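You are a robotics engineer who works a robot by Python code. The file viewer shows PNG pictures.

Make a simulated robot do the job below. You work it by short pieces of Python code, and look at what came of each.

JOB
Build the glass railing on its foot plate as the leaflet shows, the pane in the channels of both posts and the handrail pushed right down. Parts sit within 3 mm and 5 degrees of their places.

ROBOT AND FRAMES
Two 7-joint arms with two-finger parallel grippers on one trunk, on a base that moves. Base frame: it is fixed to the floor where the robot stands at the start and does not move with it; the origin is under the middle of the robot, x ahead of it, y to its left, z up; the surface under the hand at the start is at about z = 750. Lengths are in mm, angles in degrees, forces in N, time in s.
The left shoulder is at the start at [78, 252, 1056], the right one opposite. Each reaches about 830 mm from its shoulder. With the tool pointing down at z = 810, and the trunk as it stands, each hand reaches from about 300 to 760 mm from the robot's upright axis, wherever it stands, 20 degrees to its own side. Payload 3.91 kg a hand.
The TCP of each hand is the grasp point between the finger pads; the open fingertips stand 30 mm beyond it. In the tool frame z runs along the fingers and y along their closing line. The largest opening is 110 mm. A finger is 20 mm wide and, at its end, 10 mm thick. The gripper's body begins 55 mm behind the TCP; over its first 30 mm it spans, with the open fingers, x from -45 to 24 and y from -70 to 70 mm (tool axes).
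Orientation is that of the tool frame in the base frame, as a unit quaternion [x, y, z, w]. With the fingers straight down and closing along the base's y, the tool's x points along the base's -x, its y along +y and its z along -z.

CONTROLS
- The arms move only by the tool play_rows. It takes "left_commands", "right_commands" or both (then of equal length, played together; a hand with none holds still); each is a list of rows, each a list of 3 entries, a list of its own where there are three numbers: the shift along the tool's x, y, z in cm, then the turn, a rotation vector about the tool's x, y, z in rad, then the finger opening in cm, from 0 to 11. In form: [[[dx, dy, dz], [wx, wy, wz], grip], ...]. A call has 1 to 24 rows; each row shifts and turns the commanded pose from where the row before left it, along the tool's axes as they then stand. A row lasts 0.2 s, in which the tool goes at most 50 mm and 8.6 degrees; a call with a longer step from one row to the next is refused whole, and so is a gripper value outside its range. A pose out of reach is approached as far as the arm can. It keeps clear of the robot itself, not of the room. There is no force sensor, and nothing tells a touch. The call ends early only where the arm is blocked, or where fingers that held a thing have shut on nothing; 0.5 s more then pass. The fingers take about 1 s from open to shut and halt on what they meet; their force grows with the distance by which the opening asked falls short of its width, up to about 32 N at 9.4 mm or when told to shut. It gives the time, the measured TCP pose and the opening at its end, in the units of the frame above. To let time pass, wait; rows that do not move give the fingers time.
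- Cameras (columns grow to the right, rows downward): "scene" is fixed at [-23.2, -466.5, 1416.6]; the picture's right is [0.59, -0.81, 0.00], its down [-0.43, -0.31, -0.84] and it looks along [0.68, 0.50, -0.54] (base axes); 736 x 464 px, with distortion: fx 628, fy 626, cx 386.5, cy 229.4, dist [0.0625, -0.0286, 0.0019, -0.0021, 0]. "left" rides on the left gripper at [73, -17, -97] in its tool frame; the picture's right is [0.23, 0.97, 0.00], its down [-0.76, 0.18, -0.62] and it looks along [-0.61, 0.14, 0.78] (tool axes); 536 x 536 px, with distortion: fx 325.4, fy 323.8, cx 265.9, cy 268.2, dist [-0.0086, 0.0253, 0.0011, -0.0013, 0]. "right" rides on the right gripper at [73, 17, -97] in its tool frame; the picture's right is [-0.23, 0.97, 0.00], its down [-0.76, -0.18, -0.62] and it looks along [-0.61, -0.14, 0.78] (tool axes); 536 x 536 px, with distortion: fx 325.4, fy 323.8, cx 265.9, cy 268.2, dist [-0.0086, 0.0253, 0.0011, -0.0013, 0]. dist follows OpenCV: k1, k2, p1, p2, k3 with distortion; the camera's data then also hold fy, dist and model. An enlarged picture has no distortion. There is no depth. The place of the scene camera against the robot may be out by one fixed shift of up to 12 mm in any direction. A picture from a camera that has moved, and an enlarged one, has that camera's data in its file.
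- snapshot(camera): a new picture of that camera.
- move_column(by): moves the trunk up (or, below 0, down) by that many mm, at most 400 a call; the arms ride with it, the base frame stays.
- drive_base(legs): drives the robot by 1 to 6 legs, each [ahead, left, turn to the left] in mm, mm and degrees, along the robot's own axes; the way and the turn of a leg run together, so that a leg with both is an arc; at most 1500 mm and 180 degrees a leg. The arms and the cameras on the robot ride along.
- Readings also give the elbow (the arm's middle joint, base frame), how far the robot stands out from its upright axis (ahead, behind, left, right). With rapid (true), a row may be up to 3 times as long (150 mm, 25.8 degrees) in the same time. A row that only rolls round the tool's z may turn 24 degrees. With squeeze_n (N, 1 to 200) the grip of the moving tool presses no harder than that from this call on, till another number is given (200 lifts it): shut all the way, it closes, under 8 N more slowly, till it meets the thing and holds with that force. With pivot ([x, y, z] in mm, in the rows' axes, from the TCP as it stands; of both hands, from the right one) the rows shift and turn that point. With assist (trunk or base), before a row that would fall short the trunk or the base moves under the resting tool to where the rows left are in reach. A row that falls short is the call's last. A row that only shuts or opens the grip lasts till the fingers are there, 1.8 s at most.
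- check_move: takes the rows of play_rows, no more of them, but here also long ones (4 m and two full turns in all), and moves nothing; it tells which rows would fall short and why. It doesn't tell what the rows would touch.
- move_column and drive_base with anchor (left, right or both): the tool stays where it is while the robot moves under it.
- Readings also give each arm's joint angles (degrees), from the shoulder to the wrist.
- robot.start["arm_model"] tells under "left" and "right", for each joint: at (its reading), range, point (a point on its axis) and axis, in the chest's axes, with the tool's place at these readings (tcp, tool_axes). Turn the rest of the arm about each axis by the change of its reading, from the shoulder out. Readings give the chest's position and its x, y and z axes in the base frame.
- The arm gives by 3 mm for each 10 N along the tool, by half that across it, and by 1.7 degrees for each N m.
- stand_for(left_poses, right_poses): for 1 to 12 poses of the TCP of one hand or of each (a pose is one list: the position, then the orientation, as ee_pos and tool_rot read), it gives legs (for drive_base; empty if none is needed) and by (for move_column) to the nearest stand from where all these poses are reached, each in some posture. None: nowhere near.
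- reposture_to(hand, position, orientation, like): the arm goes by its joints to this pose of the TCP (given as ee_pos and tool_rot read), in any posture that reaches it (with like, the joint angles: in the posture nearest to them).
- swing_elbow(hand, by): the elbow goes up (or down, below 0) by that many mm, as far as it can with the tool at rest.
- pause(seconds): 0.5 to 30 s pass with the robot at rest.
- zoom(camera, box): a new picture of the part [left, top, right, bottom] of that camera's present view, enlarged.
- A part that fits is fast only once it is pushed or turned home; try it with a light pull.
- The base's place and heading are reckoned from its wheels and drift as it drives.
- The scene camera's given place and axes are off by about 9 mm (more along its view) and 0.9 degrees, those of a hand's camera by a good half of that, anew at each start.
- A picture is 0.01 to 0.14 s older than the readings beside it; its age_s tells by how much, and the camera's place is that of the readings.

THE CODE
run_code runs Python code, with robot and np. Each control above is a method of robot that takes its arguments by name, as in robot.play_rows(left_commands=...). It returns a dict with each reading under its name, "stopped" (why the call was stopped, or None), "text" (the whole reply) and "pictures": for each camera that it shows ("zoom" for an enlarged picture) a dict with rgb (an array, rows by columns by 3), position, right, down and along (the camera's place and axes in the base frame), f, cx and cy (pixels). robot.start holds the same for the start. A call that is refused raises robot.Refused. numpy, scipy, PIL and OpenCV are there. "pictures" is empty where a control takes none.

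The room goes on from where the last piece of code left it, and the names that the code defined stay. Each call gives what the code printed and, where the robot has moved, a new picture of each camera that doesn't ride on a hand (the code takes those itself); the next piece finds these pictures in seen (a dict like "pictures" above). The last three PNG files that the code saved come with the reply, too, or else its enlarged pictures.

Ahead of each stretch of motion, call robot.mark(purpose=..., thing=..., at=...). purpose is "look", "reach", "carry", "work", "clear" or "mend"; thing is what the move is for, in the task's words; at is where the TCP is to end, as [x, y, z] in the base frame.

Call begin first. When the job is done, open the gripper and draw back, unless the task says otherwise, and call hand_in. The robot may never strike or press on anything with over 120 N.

Request:
begin()

```text
The code runs in /workdir/runs/start0.
t: 0.0
left_ee_pos: [558.5, 93.7, 1061.5]
left_tool_rot: [-0.001, 1.0, 0.0, 0.0]
left_finger_gap: 110.0
left_joint angles: [140.2, 18.9, -82.7, 75.6, 103.4, -106.4, 59.8]
left_elbow: [385.5, 329.1, 1159.6]
right_ee_pos: [451.8, -295.5, 1020.0]
right_tool_rot: [0.001, 1.0, 0.001, 0.0]
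right_finger_gap: 109.9
right_joint angles: [4.2, 132.5, 38.1, 112.3, 124.9, -78.3, 42.8]
right_elbow: [214.6, -485.8, 1254.5]
trunk travel left (down, up): [-319.0, 195.0]
robot x, y, heading: [-1.0, 3.5, -0.2]
stands out: [610.0, 313.0, 403.0, 566.0]
chest position: [61.4, -0.3, 1068.2]
chest axes: [[0.8425, 0.0, -0.5386], [0.0, 1.0, 0.0], [0.5386, 0.0, 0.8425]]
at 0 s; pictures: scene
```

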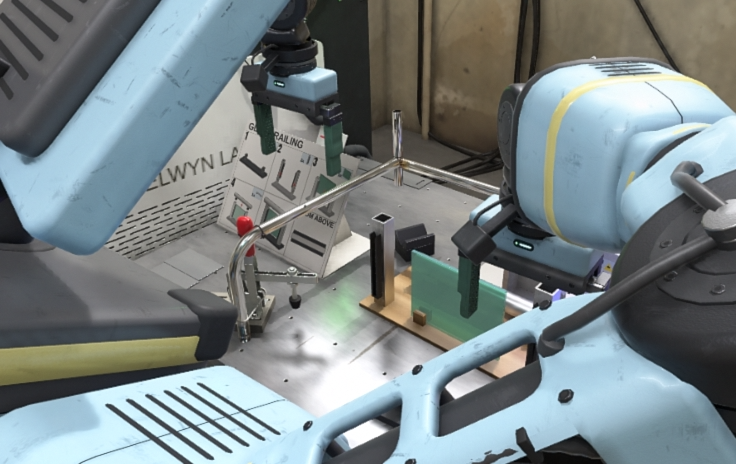

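```python
from PIL import Image
import cv2
def save(p,name,scale=1):
    im=Image.fromarray(np.asarray(p['rgb']).astype(np.uint8))
    if scale!=1: im=im.resize((int(im.width*scale),int(im.height*scale)),Image.LANCZOS)
    im.save(name)
L0=robot.snapshot(camera='left')['pictures']; R0=robot.snapshot(camera='right')['pictures']
print(L0.keys(),{k:v for k,v in L0['left'].items() if k!='rgb'})
L0=L0['left'];R0=R0['right']
print({k:v for k,v in R0.items() if k!='rgb'})
save(L0,'l0.png',2);save(R0,'r0.png',2)
z=robot.zoom(camera='scene',box=[200,110,380,290])['pictures']['zoom']
save(z,'z.png')
print({k:v for k,v in z.items() if k!='rgb'},z['rgb'].shape)
print(robot.start.keys())
```

```text
dict_keys(['left']) {'position': array([ 485.9,   76.5, 1159.2]), 'right': array([-0.2291,  0.9733, -0.0012]), 'down': array([0.7608, 0.1799, 0.6235]), 'along': array([ 0.6071,  0.142 , -0.7817]), 'f': 325.4, 'cx': 265.9, 'cy': 268.2, 'fy': 323.8, 'dist': array([-0.0086,  0.0253,  0.0011, -0.0013,  0.    ]), 'model': 'radial', 'age_s': 0.017}
{'position': array([ 379.4, -277.7, 1117.5]), 'right': array([0.2274, 0.9738, 0.0015]), 'down': array([ 0.7616, -0.1787,  0.6229]), 'along': array([ 0.6069, -0.1405, -0.7823]), 'f': 325.4, 'cx': 265.9, 'cy': 268.2, 'fy': 323.8, 'dist': array([-0.0086,  0.0253,  0.0011, -0.0013,  0.    ]), 'model': 'radial', 'age_s': 0.026}
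{'position': array([ -23.2, -466.5, 1416.6]), 'right': array([ 0.5874, -0.8093,  0.    ]), 'down': array([-0.4336, -0.3147, -0.8444]), 'along': array([ 0.6833,  0.496 , -0.5357]), 'f': 1604.6, 'cx': 612.8, 'cy': 305.5, 'age_s': 0.022} (461, 736, 3)
dict_keys(['stopped', 'text', 't', 'left_ee_pos', 'left_tool_rot', 'left_finger_gap', 'left_joint angles', 'left_elbow', 'right_ee_pos', 'right_tool_rot', 'right_finger_gap', 'right_joint angles', 'right_elbow', 'trunk travel left (down, up)', 'robot x, y, heading', 'stands out', 'chest position', 'chest axes', 'pictures', 'arm_model'])
at 0 s; pictures: l0.png, r0.png, z.png
```

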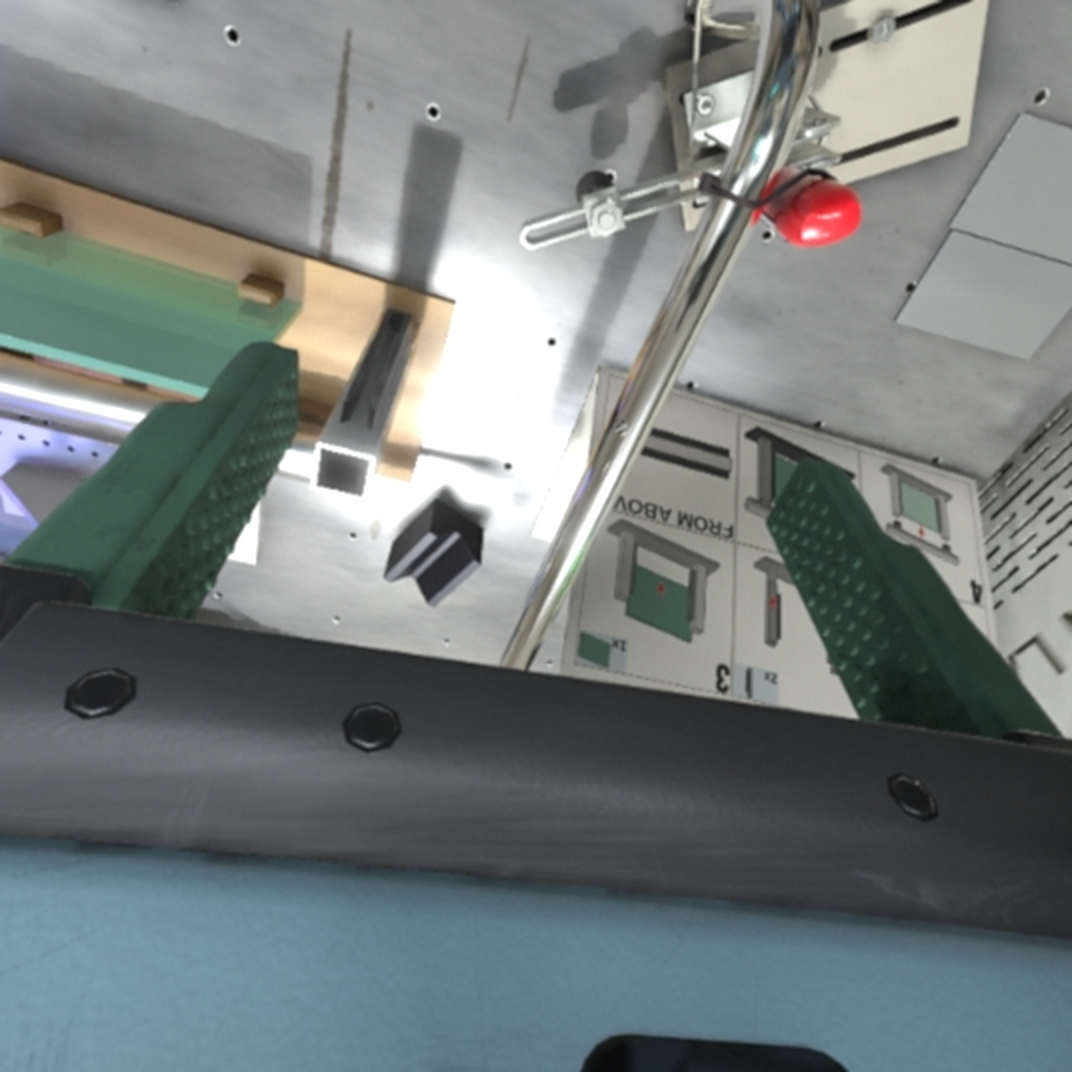

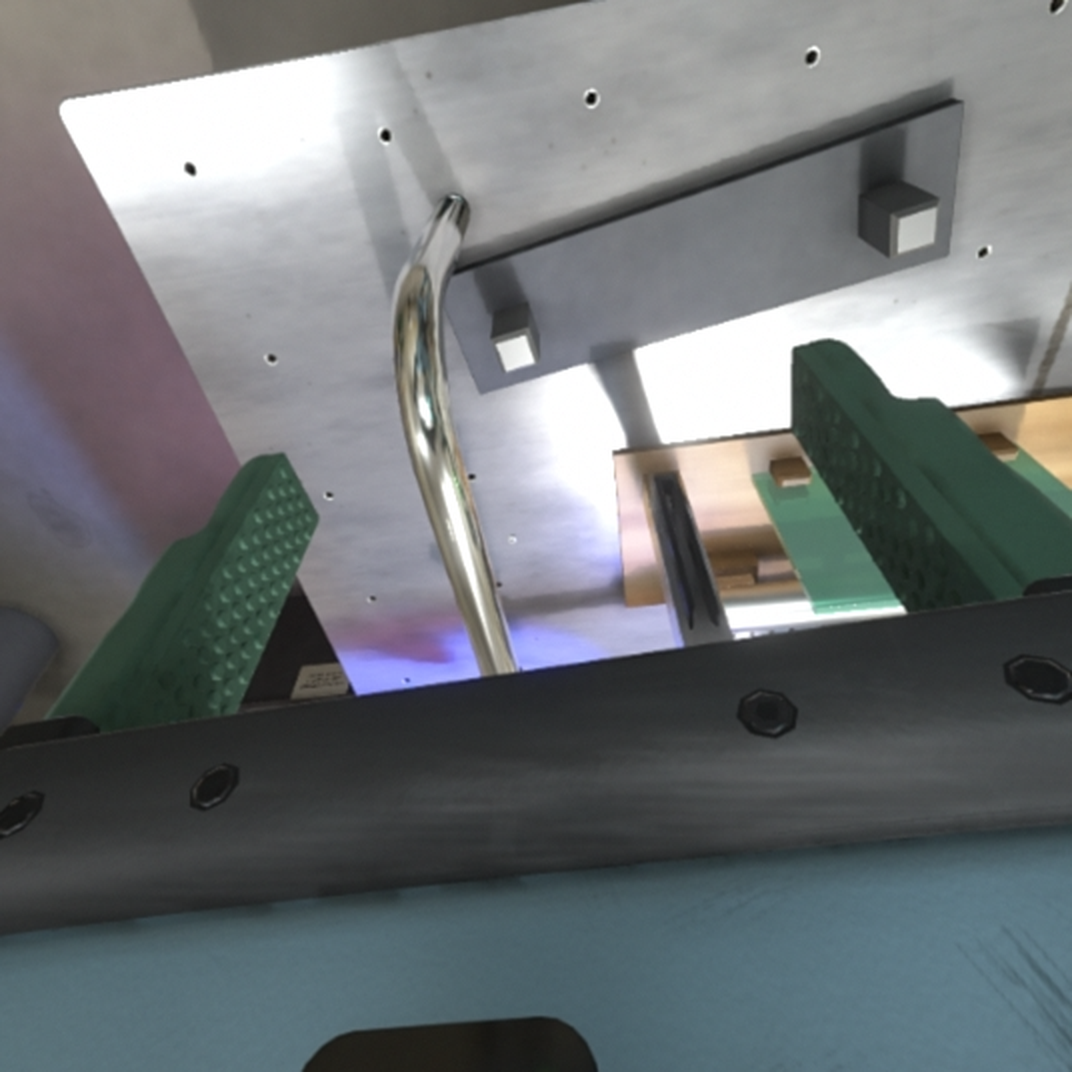

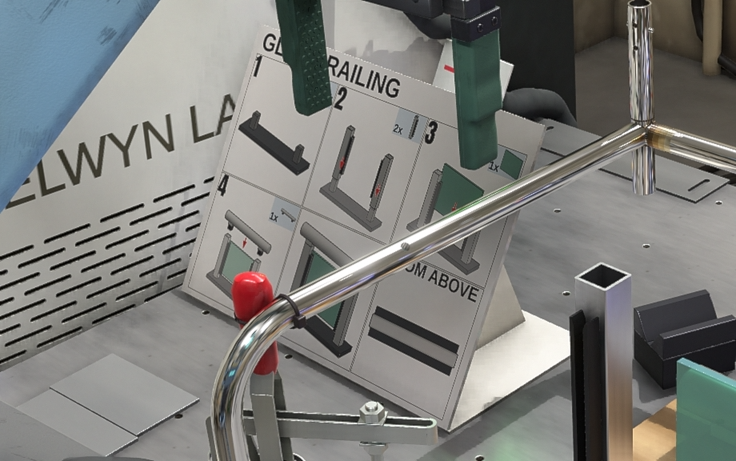

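```python
def zm(cam,box,name,scale=1):
    z=robot.zoom(camera=cam,box=box)['pictures']['zoom']; save(z,name,scale); return z
z1=zm('scene',[220,125,350,205],'z1.png',1.5)
z2=zm('scene',[210,185,350,280],'z2.png',1.5)
z3=zm('scene',[345,190,585,390],'z3.png',1.5)
```

```text
at 0 s; pictures: z1.png, z2.png, z3.png
```

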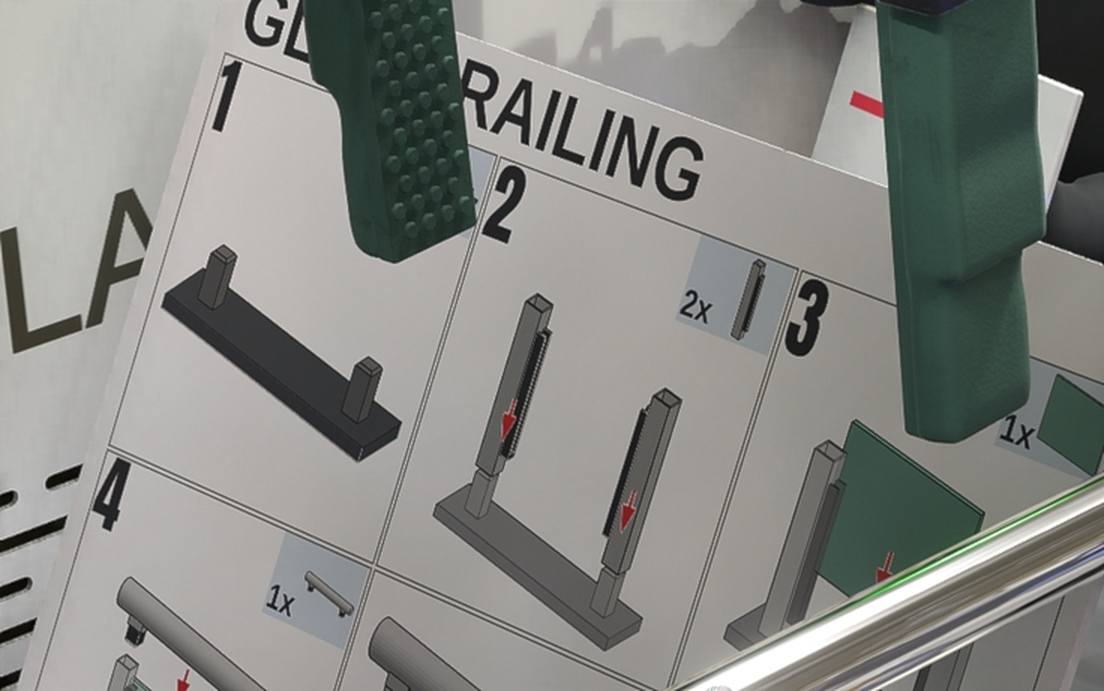

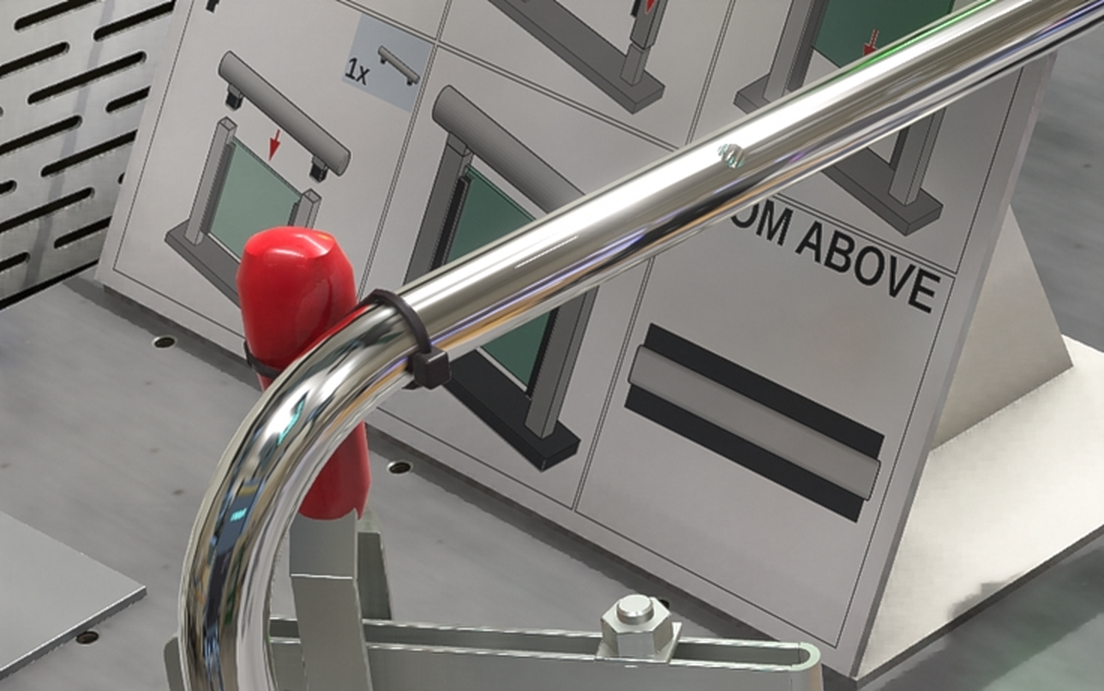

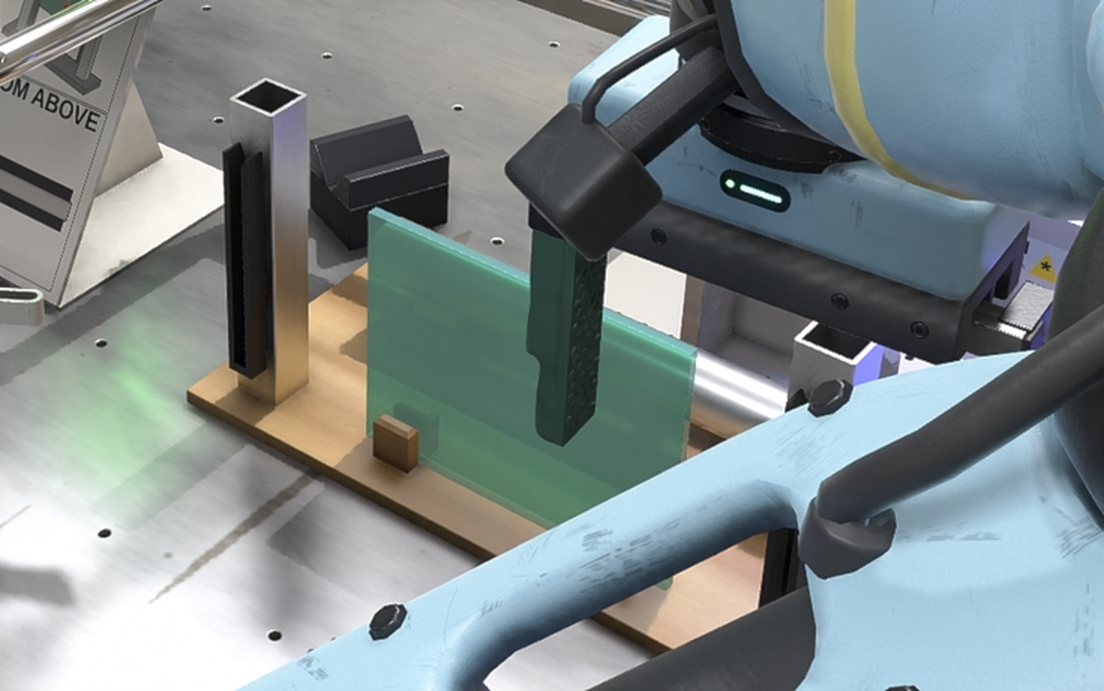

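```python
from scipy.spatial.transform import Rotation as Rot
def ray(p,u,v):
    f=p['f'];fy=p.get('fy',f)
    if 'dist' in p and p['dist'] is not None:
        K=np.array([[f,0,p['cx']],[0,fy,p['cy']],[0,0,1]])
        x,y=cv2.undistortPoints(np.array([[[u,v]]],float),K,np.array(p['dist'],float))[0,0]
    else: x,y=(u-p['cx'])/f,(v-p['cy'])/fy
    d=np.array(p['right'])*x+np.array(p['down'])*y+np.array(p['along'])
    return np.array(p['position'],float),d/np.linalg.norm(d)
def atz(p,u,v,z):
    o,d=ray(p,u,v); return o+d*(z-o[2])/d[2]
def proj(p,X):
    X=np.atleast_2d(np.array(X,float))-np.array(p['position'])
    M=np.array([p['right'],p['down'],p['along']]);c=X@M.T
    f=p['f'];fy=p.get('fy',f)
    K=np.array([[f,0,p['cx']],[0,fy,p['cy']],[0,0,1]])
    dist=np.array(p['dist'],float) if p.get('dist') is not None else np.zeros(5)
    return cv2.projectPoints(c,np.zeros(3),np.zeros(3),K,dist)[0][:,0,:]
def tri(*obs):
    A=np.zeros((3,3));b=np.zeros(3);rs=[]
    for p,u,v in obs:
        o,d=ray(p,u,v);P=np.eye(3)-np.outer(d,d);A+=P;b+=P@o;rs.append((o,P))
    X=np.linalg.solve(A,b)
    return X,[float(np.linalg.norm(P@(X-o))) for o,P in rs]
np.set_printoptions(precision=2,suppress=True)
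S0=robot.start['pictures']['scene']
ra=zm('right',[210,120,310,220],'a.png',1.5)
rb=zm('right',[400,40,500,140],'b.png',1.5)
la=zm('left',[130,140,250,260],'c.png',1.5)
print(ra['rgb'].shape,ra['f'],ra['cx'],ra['cy'],ra['along'])
```

```text
(536, 536, 3) 1729.3 298.8 793.6 [ 0.61 -0.14 -0.78]
at 0 s; pictures: a.png, b.png, c.png
```

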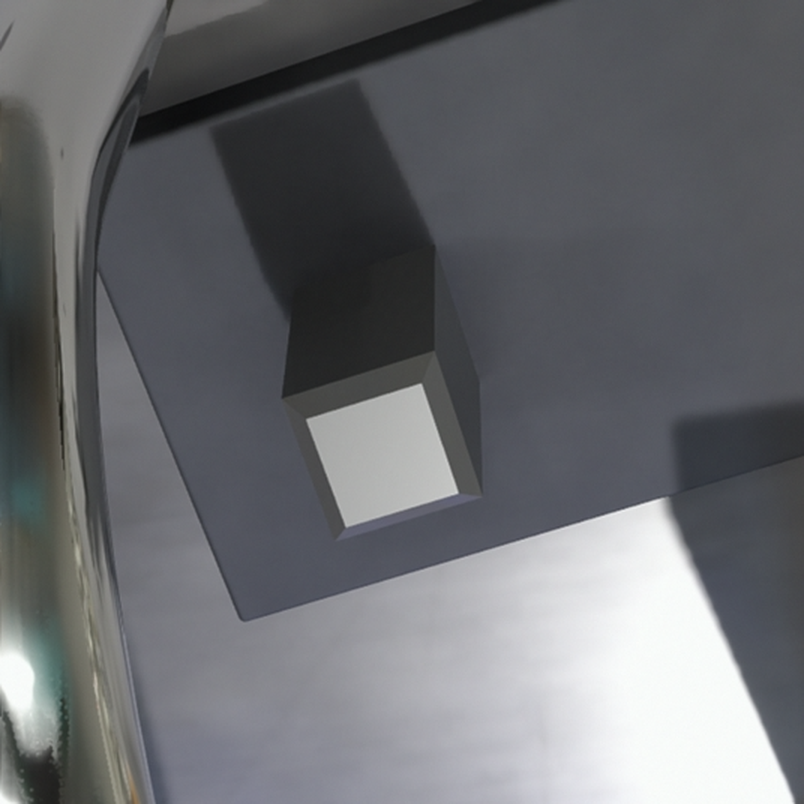

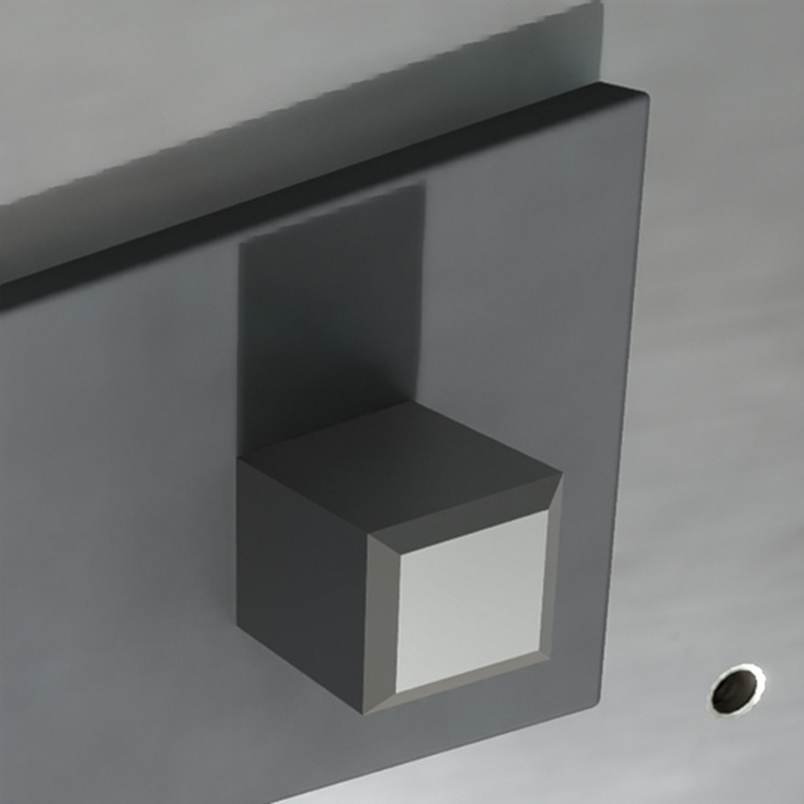

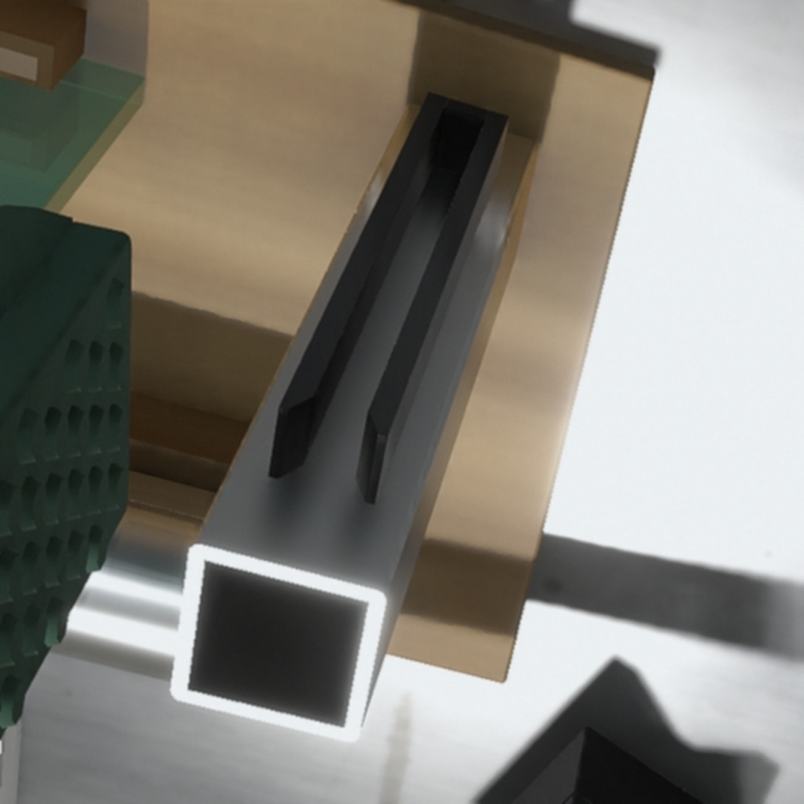

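```python
def o(p,u,v,s=1.5): return (p,(u+.5)/s-.5,(v+.5)/s-.5)
for a,b in zip([(192,545),(385,594),(357,738),(172,692)],[(272,115),(231,98),(268,79),(306,95)]):
    print('Lpost top',tri(o(la,*a),o(z3,*b)))
print('rack corner',tri(o(la,655,70),o(z3,188,391)))
print('hole', tri(o(L0,551,342,2),o(z3,101,343)), tri(o(L0,433,111,2),o(z3,104,533)), tri(o(L0,232,35,2),o(z3,275,635)))
for uv in [(190,168),(384,134),(591,98),(812,56),(983,251),(270,358),(329,495),(512,539),(372,599)]:
    print('R hole',atz(*o(R0,*uv,2),750))
for uv in [(551,342),(433,111),(232,35),(508,466),(353,535),(767,235),(910,287),(1042,96)]:
    print('L hole',atz(*o(L0,*uv,2),750))
for uv in [(101,343),(104,533),(275,635),(219,120),(327,56),(458,107),(497,241),(554,45)]:
    print('S hole',atz(*o(z3,*uv),750))
for z in (790,800,810):
    print(z,[atz(*o(ra,*uv),z) for uv in [(306,419),(422,383),(458,493),(346,527)]])
    print(z,[atz(*o(rb,*uv),z) for uv in [(401,555),(548,510),(539,650),(396,693)]])
print('spig base',[atz(*o(rb,*uv),762) for uv in [(238,458),(412,401),(237,626)]])
print('plate',[atz(*o(rb,*uv),762) for uv in [(650,94),(600,706)]],atz(*o(rb,601,81),750),atz(*o(ra,243,622),762))
```

```text
Lpost top (array([645.7 ,  19.8 , 907.53]), [4.983735554908726, 4.983735554909043])
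Lpost top (array([648.76,  45.02, 905.69]), [4.928994587341048, 4.928994587341089])
Lpost top (array([674.1,  42.9, 904.7]), [5.135892853834947, 5.135892853835039])
Lpost top (array([669.41,  17.9 , 907.68]), [5.466621914006369, 5.4666219140061605])
rack corner (array([632.73,  63.04, 735.27]), [3.4163509226744617, 3.416350922674725])
hole (array([648.23, 131.08, 724.71]), [4.638220290149376, 4.63822029014957]) (array([533.89,  34.15, 730.23]), [3.681878895124937, 3.681878895125099]) (array([525.36, -69.24, 734.54]), [3.956379930673775, 3.956379930673832])
R hole [ 397.28 -454.97  750.  ]
R hole [ 404.89 -356.37  750.  ]
R hole [ 413.23 -256.6   750.  ]
R hole [ 421.03 -156.65  750.  ]
R hole [528.47 -64.84 750.  ]
R hole [ 496.62 -463.66  750.  ]
R hole [ 596.62 -471.01  750.  ]
R hole [ 663.05 -358.45  750.  ]
R hole [ 696.51 -479.64  750.  ]
L hole [642.52 125.4  750.  ]
L hole [534.43  33.84 750.  ]
L hole [526.96 -66.5  750.  ]
L hole [742.19 117.89 750.  ]
L hole [834.83  10.39 750.  ]
L hole [550.16 232.78 750.  ]
L hole [557.78 331.68 750.  ]
L hole [458.33 339.87 750.  ]
S hole [619.29 111.04 750.  ]
S hole [514.67  21.56 750.  ]
S hole [509.09 -76.65 750.  ]
S hole [820.67 190.92 750.  ]
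S hole [917.72 182.42 750.  ]
S hole [914.24  86.47 750.  ]
S hole [810.81  -2.73 750.  ]
S hole [1010.46   77.43  750.  ]
790 [array([ 503.89, -325.36,  790.  ]), array([ 502.67, -309.5 ,  790.  ]), array([ 518.32, -308.34,  790.  ]), array([ 519.57, -324.04,  790.  ])]
790 [array([ 488.28, -127.97,  790.  ]), array([ 487.13, -112.15,  790.  ]), array([ 502.83, -110.93,  790.  ]), array([ 504.05, -126.81,  790.  ])]
800 [array([ 500.09, -323.9 ,  800.  ]), array([ 498.9 , -308.53,  800.  ]), array([ 514.08, -307.4 ,  800.  ]), array([ 515.29, -322.62,  800.  ])]
800 [array([ 484.95, -132.54,  800.  ]), array([ 483.84, -117.2 ,  800.  ]), array([ 499.06, -116.03,  800.  ]), array([ 500.24, -131.41,  800.  ])]
810 [array([ 496.29, -322.45,  810.  ]), array([ 495.14, -307.56,  810.  ]), array([ 509.84, -306.47,  810.  ]), array([ 511.01, -321.21,  810.  ])]
810 [array([ 481.63, -137.11,  810.  ]), array([ 480.55, -122.26,  810.  ]), array([ 495.29, -121.12,  810.  ]), array([ 496.44, -136.02,  810.  ])]
spig base [array([ 481.51, -135.91,  762.  ]), array([ 479.82, -115.85,  762.  ]), array([ 501.58, -134.54,  762.  ])]
plate [array([453.25, -93.13, 762.  ]), array([522.41, -87.97, 762.  ])] [453.07 -92.72 750.  ] [ 542.62 -346.73  762.  ]
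at 0 s; pictures: none, as the robot has not moved
```

```python
rc=zm('right',[130,80,400,350],'a.png',2)
z4=zm('scene',[200,90,560,350],'b.png',2)
lb=zm('left',[230,0,500,340],'c.png',2)
```

```text
at 0 s; pictures: a.png, b.png, c.png
```

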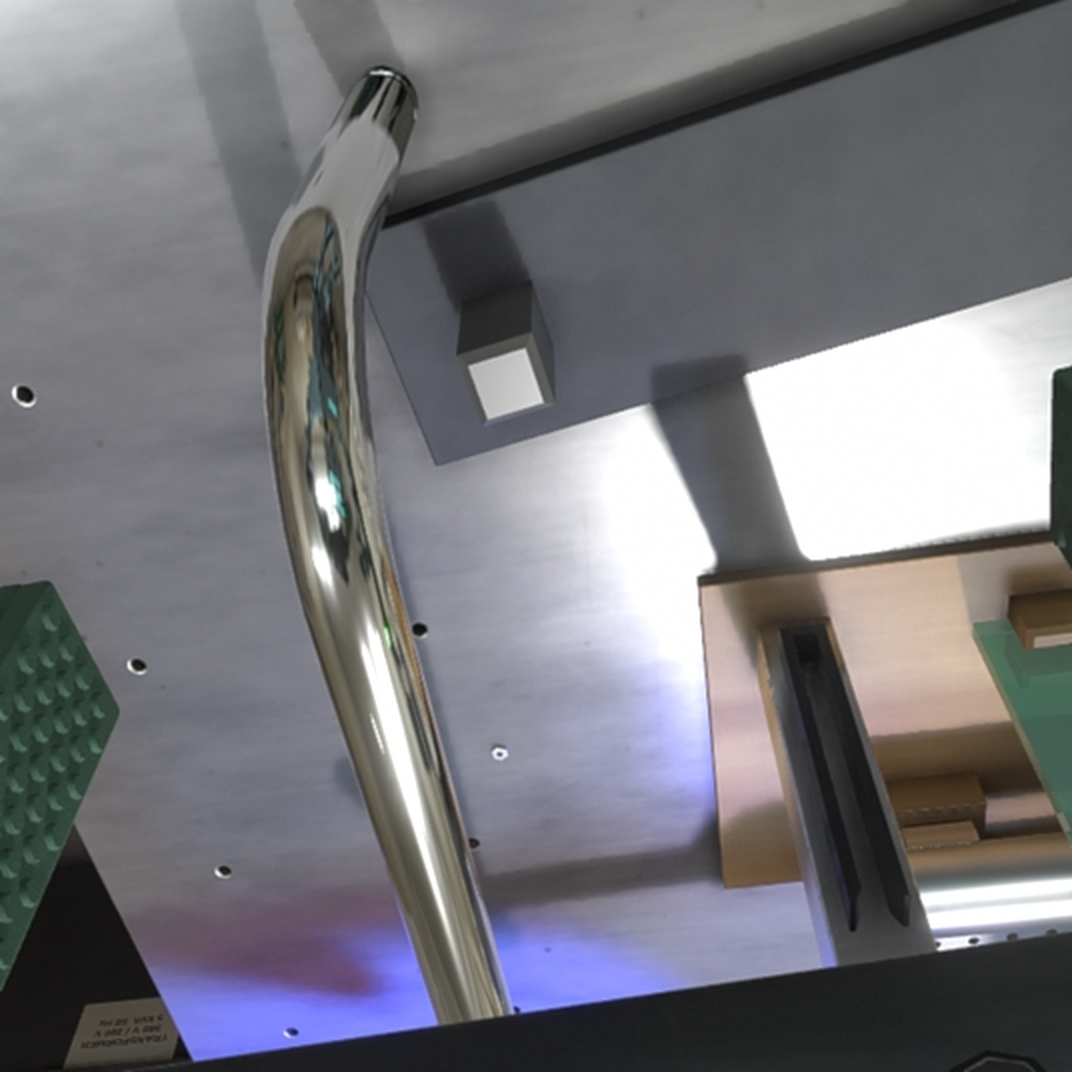

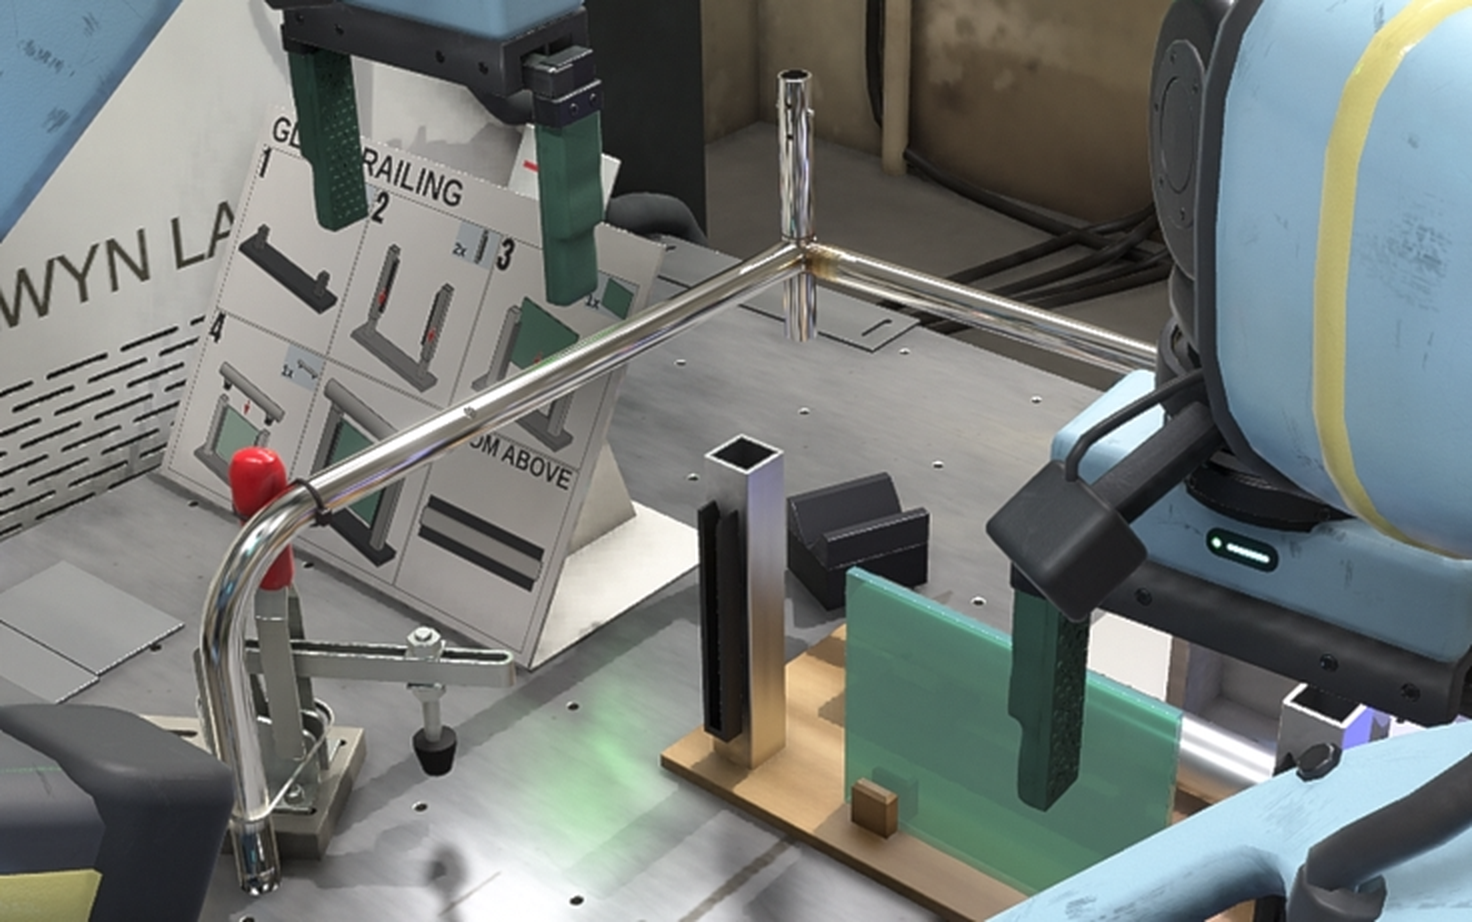

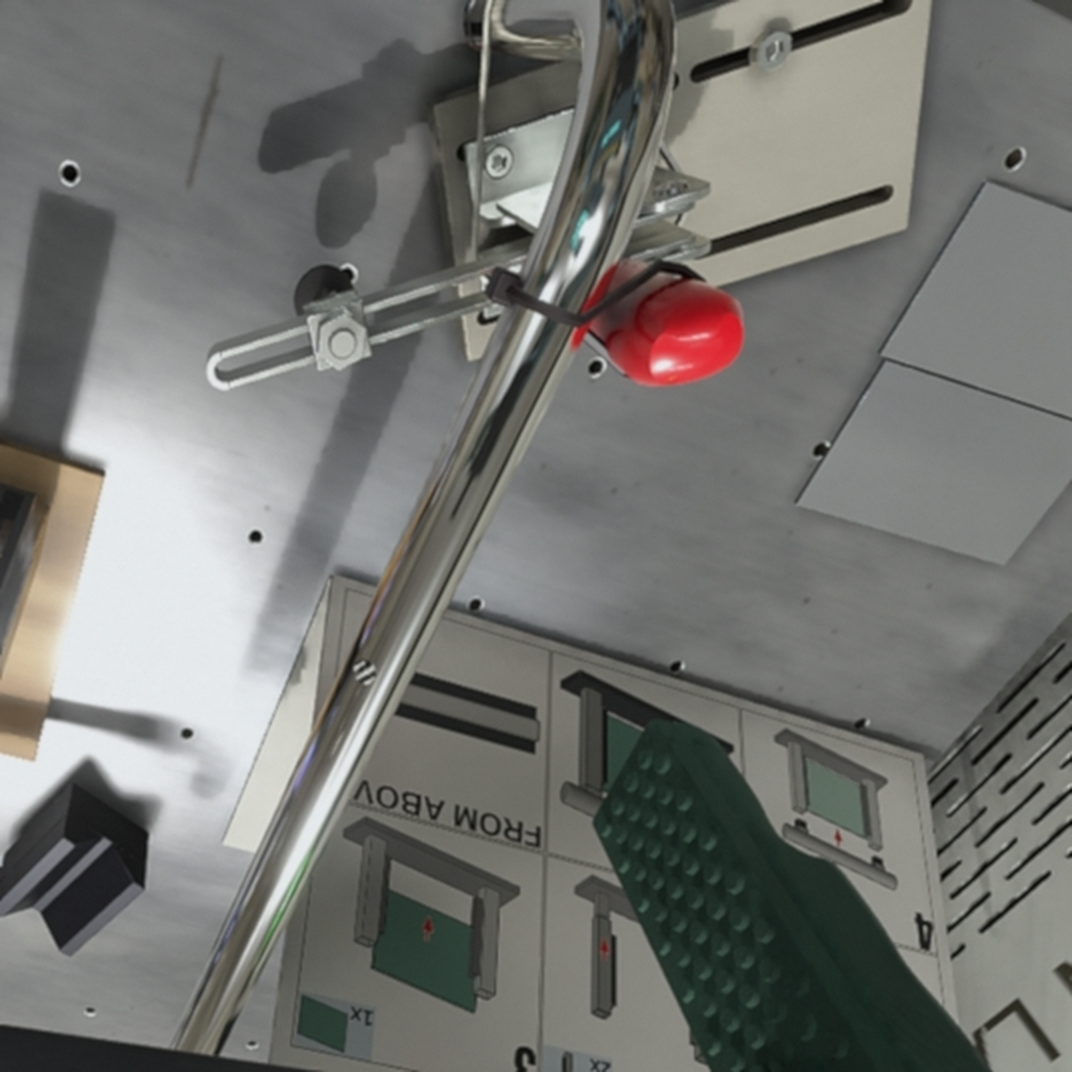

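```python
from scipy.optimize import least_squares
def corr(p,dx):
    q=dict(p);R=Rot.from_rotvec(np.radians(dx[3:6]))
    M=np.array([p['right'],p['down'],p['along']],float).T
    U,_,Vt=np.linalg.svd(M);M=U@Vt
    M2=M@R.as_matrix()
    q['position']=np.array(p['position'])+M@np.array(dx[:3])
    q['right'],q['down'],q['along']=M2.T
    return q
def grid(g,i,j):
    a=np.radians(g[3]);return np.array([g[0]+100*(i*np.cos(a)-j*np.sin(a)),g[1]+100*(i*np.sin(a)+j*np.cos(a)),g[2]])
g0=[527.7,-65.7,750,-4.4]
Sobs=[(o(z3,101,343),(1,2)),(o(z3,104,533),(0,1)),(o(z3,275,635),(0,0)),(o(z3,219,120),(3,3)),(o(z3,327,56),(4,3)),(o(z3,458,107),(4,2)),(o(z3,497,241),(3,1)),(o(z3,554,45),(5,2)),
(o(z4,155,647,2),(0,3)),(o(z4,193,504,2),(1,4)),(o(z4,680,362,2),(4,4)),(o(z4,905,351,2),(5,3)),(o(z4,247,919,2),(-1,1))]
Lobs=[(o(L0,*uv,2),ij) for uv,ij in [((551,342),(1,2)),((433,111),(0,1)),((232,35),(0,0)),((508,466),(2,2)),((353,535),(3,1)),((767,235),(0,3)),((910,287),(0,4)),((1042,96),(-1,4))]]
Robs=[(o(R0,*uv,2),ij) for uv,ij in [((190,168),(-1,-4)),((384,134),(-1,-3)),((591,98),(-1,-2)),((812,56),(-1,-1)),((983,251),(0,0)),((270,358),(0,-4)),((329,495),(1,-4)),((372,599),(2,-4))]]
def ang(p,u,v,X):
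    return (proj(p,X)[0]-[u,v])/p['f']*1000 # mrad
def res(x):
    g=x[:4];r=[]
    for k,(obs,sg) in enumerate([(Sobs,.5),(Lobs,1.2),(Robs,1.2)]):
        dx=x[4+6*k:10+6*k]
        for (p,u,v),ij in obs: r+=list(ang(corr(p,dx),u,v,grid(g,*ij))/sg)
        r+=list(dx/np.array([8,8,10,.6,.6,.6] if k==0 else [3,3,4,.35,.35,.35]))
    r.append((g[2]-750)/3)
    return np.array(r)
s=least_squares(res,np.r_[g0,np.zeros(18)]);print(s.x[:4],s.x[4:].reshape(3,6),s.fun)
cS,cL,cR=s.x[4:].reshape(3,6)
def oc(p,c,u,v,s=1.5): return o(corr(p,c),u,v,s)
for a,b in zip([(192,545),(385,594),(357,738),(172,692)],[(272,115),(231,98),(268,79),(306,95)]):
    print('Lpost top',tri(oc(la,cL,*a),oc(z3,cS,*b)))
print('rack corner',tri(oc(la,cL,655,70),oc(z3,cS,188,391)))
print('tube dot',tri(oc(lb,cL,364,671,2),oc(z4,cS,471,412,2)))
print('tie',tri(oc(lb,cL,503,286,2),oc(z4,cS,325,517,2)))
print('L foot',atz(*oc(z4,cS,260,885,2),750),'R foot',atz(*oc(rc,cR,387,95,2),750))
for z in (900,950,980):
  print(z,'corner',atz(*oc(z4,cS,800,255,2),z),atz(*oc(z4,cS,1150,358,2),z),'R tube',atz(*oc(rc,cR,350,600,2),z),atz(*oc(rc,cR,475,1015,2),z),'w',np.linalg.norm(atz(*oc(rc,cR,303,605,2),z)-atz(*oc(rc,cR,400,585,2),z)))
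```

```text
[523.76 -68.33 760.52  -4.18] [[-37.26 132.88 187.61   7.92   2.61  -4.24]
 [ -3.09   3.38 -10.52   0.05   0.35  -0.06]
 [ -3.4    5.31  -9.69   0.09   0.03  -0.39]] [-42.02 -37.52 -46.63 -34.46  -7.96 -12.39 -19.95 -15.78  -5.92  -0.42
  11.81   7.12  23.68   0.72  20.08  20.58  13.71   4.62  21.25  -1.49
 -19.93  -5.22   3.82  15.73  46.32  58.03  -4.66  16.61  18.76  13.19
   4.35  -7.06   0.34  -0.49  -0.95   0.57   0.12   0.09  -0.17  -0.13
  -0.45  -0.3    0.09  -0.03   0.93   0.36  -0.06  -0.11  -1.03   1.13
  -2.63   0.13   1.    -0.18  -1.2    0.36   0.89   0.61  -0.    -0.67
  -0.48  -0.27   0.49   0.53   0.67   0.25  -0.76  -0.17   0.31  -0.5
  -1.13   1.77  -2.42   0.25   0.08  -1.11   3.51]
Lpost top (array([652.39,  18.46, 885.56]), [16.264807420571156, 16.264807420571188])
Lpost top (array([660.31,  44.79, 879.79]), [14.233421125305595, 14.233421125305762])
Lpost top (array([684.19,  43.79, 882.67]), [15.76436935977937, 15.764369359779565])
Lpost top (array([674.75,  17.93, 888.99]), [17.907119648569243, 17.907119648569118])
rack corner (array([635.3 ,  56.23, 746.15]), [4.730833828359376, 4.730833828359302])
tube dot (array([637.74, 159.  , 860.52]), [0.571221964334664, 0.5712219643346459])
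tie (array([527.7 , 148.06, 857.2 ]), [15.183059225743119, 15.183059225742948])
L foot [470.28  98.3  750.  ] R foot [ 442.5  -338.25  750.  ]
900 corner [804.15 119.07 900.  ] [808.89 -48.65 900.  ] R tube [ 506.44 -350.99  900.  ] [ 640.1  -358.91  900.  ] w 21.157125013113127
950 corner [676.04  36.12 950.  ] [ 680.   -104.01  950.  ] R tube [ 478.05 -335.58  950.  ] [ 582.45 -341.76  950.  ] w 16.5251982587041
980 corner [599.17 -13.66 980.  ] [ 602.66 -137.23  980.  ] R tube [ 461.02 -326.33  980.  ] [ 547.86 -331.48  980.  ] w 13.746042206058753
at 0 s; pictures: none, as the robot has not moved
```

```python
for (p,u,v),ij in Sobs: print(ij,atz(p,u,v,750)-grid(g0,*ij),atz(p,u,v,750))
```

```text
(1, 2) [-23.46 -14.99   0.  ] [619.29 111.04 750.  ]
(0, 1) [-20.7  -12.44   0.  ] [514.67  21.56 750.  ]
(0, 0) [-18.61 -10.95   0.  ] [509.09 -76.65 750.  ]
(3, 3) [-29.17 -19.48   0.  ] [820.67 190.92 750.  ]
(4, 3) [-31.82 -20.3    0.  ] [917.72 182.42 750.  ]
(4, 2) [-27.63 -16.55   0.  ] [914.24  86.47 750.  ]
(3, 1) [-23.67 -13.72   0.  ] [810.81  -2.73 750.  ]
(5, 2) [-31.11 -17.93   0.  ] [1010.46   77.43  750.  ]
(0, 3) [-18.61  79.31   0.  ] [532.11 312.73 750.  ]
(1, 4) [-23.23  73.63   0.  ] [634.87 399.08 750.  ]
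(4, 4) [-34.63 -22.97   0.  ] [922.58 279.46 750.  ]
(5, 3) [-33.17 -20.37   0.  ] [1016.07  174.69  750.  ]
(-1, 1) [-13.32  86.75   0.  ] [422.34 128.43 750.  ]
at 0 s; pictures: none, as the robot has not moved
```

```python
fix={(0,3):(0,4),(1,4):(1,5),(-1,1):(-1,2)}
Sobs=[(a,fix.get(ij,ij)) for a,ij in Sobs]
s=least_squares(res,np.r_[g0,np.zeros(18)]);print(s.x[:4],s.x[4:].reshape(3,6),s.fun)
cS,cL,cR=s.x[4:].reshape(3,6);G=s.x[:4]
for a,b in zip([(192,545),(385,594),(357,738),(172,692)],[(272,115),(231,98),(268,79),(306,95)]):
    print('Lpost top',tri(oc(la,cL,*a),oc(z3,cS,*b)))
print('rack corner',tri(oc(la,cL,655,70),oc(z3,cS,188,391)))
print('tube dot',tri(oc(lb,cL,364,671,2),oc(z4,cS,471,412,2)))
print('tie',tri(oc(lb,cL,503,286,2),oc(z4,cS,325,517,2)))
print('L foot',atz(*oc(z4,cS,260,885,2),750),'R foot',atz(*oc(rc,cR,387,95,2),750))
for z in (900,930,950,980):
  print(z,'corner',atz(*oc(z4,cS,800,255,2),z),atz(*oc(z4,cS,1150,358,2),z),'R tube',atz(*oc(rc,cR,350,600,2),z),atz(*oc(rc,cR,475,1015,2),z),'w',np.linalg.norm(atz(*oc(rc,cR,303,605,2),z)-atz(*oc(rc,cR,400,585,2),z)))
```

```text
[525.75 -64.75 750.7   -4.51] [[ 6.79  7.59 15.14  1.17 -0.27  0.63]
 [-0.39  0.09 -0.63  0.04  0.18  0.21]
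 [ 0.6  -0.52 -2.1   0.15 -0.12 -0.11]] [-0.02 -0.01  0.02 -0.39 -0.27  0.05 -0.52 -0.03 -0.25 -0.38 -0.19  0.62
  0.32  0.13 -0.12 -0.64  0.28 -0.24  0.02 -0.99  0.6   0.28 -0.35  0.49
  0.44  1.02  0.85  0.95  1.51  1.94 -0.45  1.04  0.44 -0.53 -0.77  0.53
  0.25 -0.01 -0.11 -0.17 -0.44 -0.28  0.12 -0.06  0.82  0.31 -0.29 -0.01
 -0.13  0.03 -0.16  0.13  0.52  0.61 -1.    0.19  1.18  0.47  0.19 -0.74
 -0.58 -0.23  0.09  0.41  0.72  0.21 -0.79 -0.07  0.22 -0.25  0.2  -0.17
 -0.52  0.43 -0.35 -0.3   0.23]
Lpost top (array([643.83,  20.01, 917.96]), [0.21773159345918333, 0.21773159345900536])
Lpost top (array([646.28,  44.46, 917.17]), [0.3612168948251743, 0.3612168948254343])
Lpost top (array([671.36,  42.45, 915.76]), [0.32709274020567314, 0.32709274020576445])
Lpost top (array([667.32,  18.16, 917.73]), [0.11891420511004386, 0.11891420511014107])
rack corner (array([628.16,  62.4 , 756.9 ]), [1.1418034514259614, 1.1418034514260136])
tube dot (array([602.16, 140.29, 928.31]), [0.481649242723408, 0.4816492427233975])
tie (array([513.68, 142.87, 918.43]), [0.8034063234179678, 0.8034063234181487])
L foot [461.27 155.56 750.  ] R foot [ 441.28 -332.8   750.  ]
900 corner [866.31 148.29 900.  ] [866.26 -57.65 900.  ] R tube [ 501.42 -344.52  900.  ] [ 629.19 -352.76  900.  ] w 20.245847919861756
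930 corner [813.82 111.53 930.  ] [813.78 -82.1  930.  ] R tube [ 484.48 -335.23  930.  ] [ 594.74 -342.34  930.  ] w 17.470118566773326
950 corner [778.83  87.02 950.  ] [778.79 -98.4  950.  ] R tube [ 473.19 -329.03  950.  ] [ 571.77 -335.39  950.  ] w 15.619632331381055
980 corner [726.34  50.27 980.  ] [ 726.3  -122.85  980.  ] R tube [ 456.25 -319.74  980.  ] [ 537.31 -324.96  980.  ] w 12.843902978292624
at 0 s; pictures: none, as the robot has not moved
```

```python
z5=zm('scene',[480,260,600,336],'a.png',1.5)
rd=zm('right',[295,215,415,335],'b.png',1.5)
lc=zm('left',[0,70,220,290],'c.png',2)
```

```text
at 0 s; pictures: a.png, b.png, c.png
```

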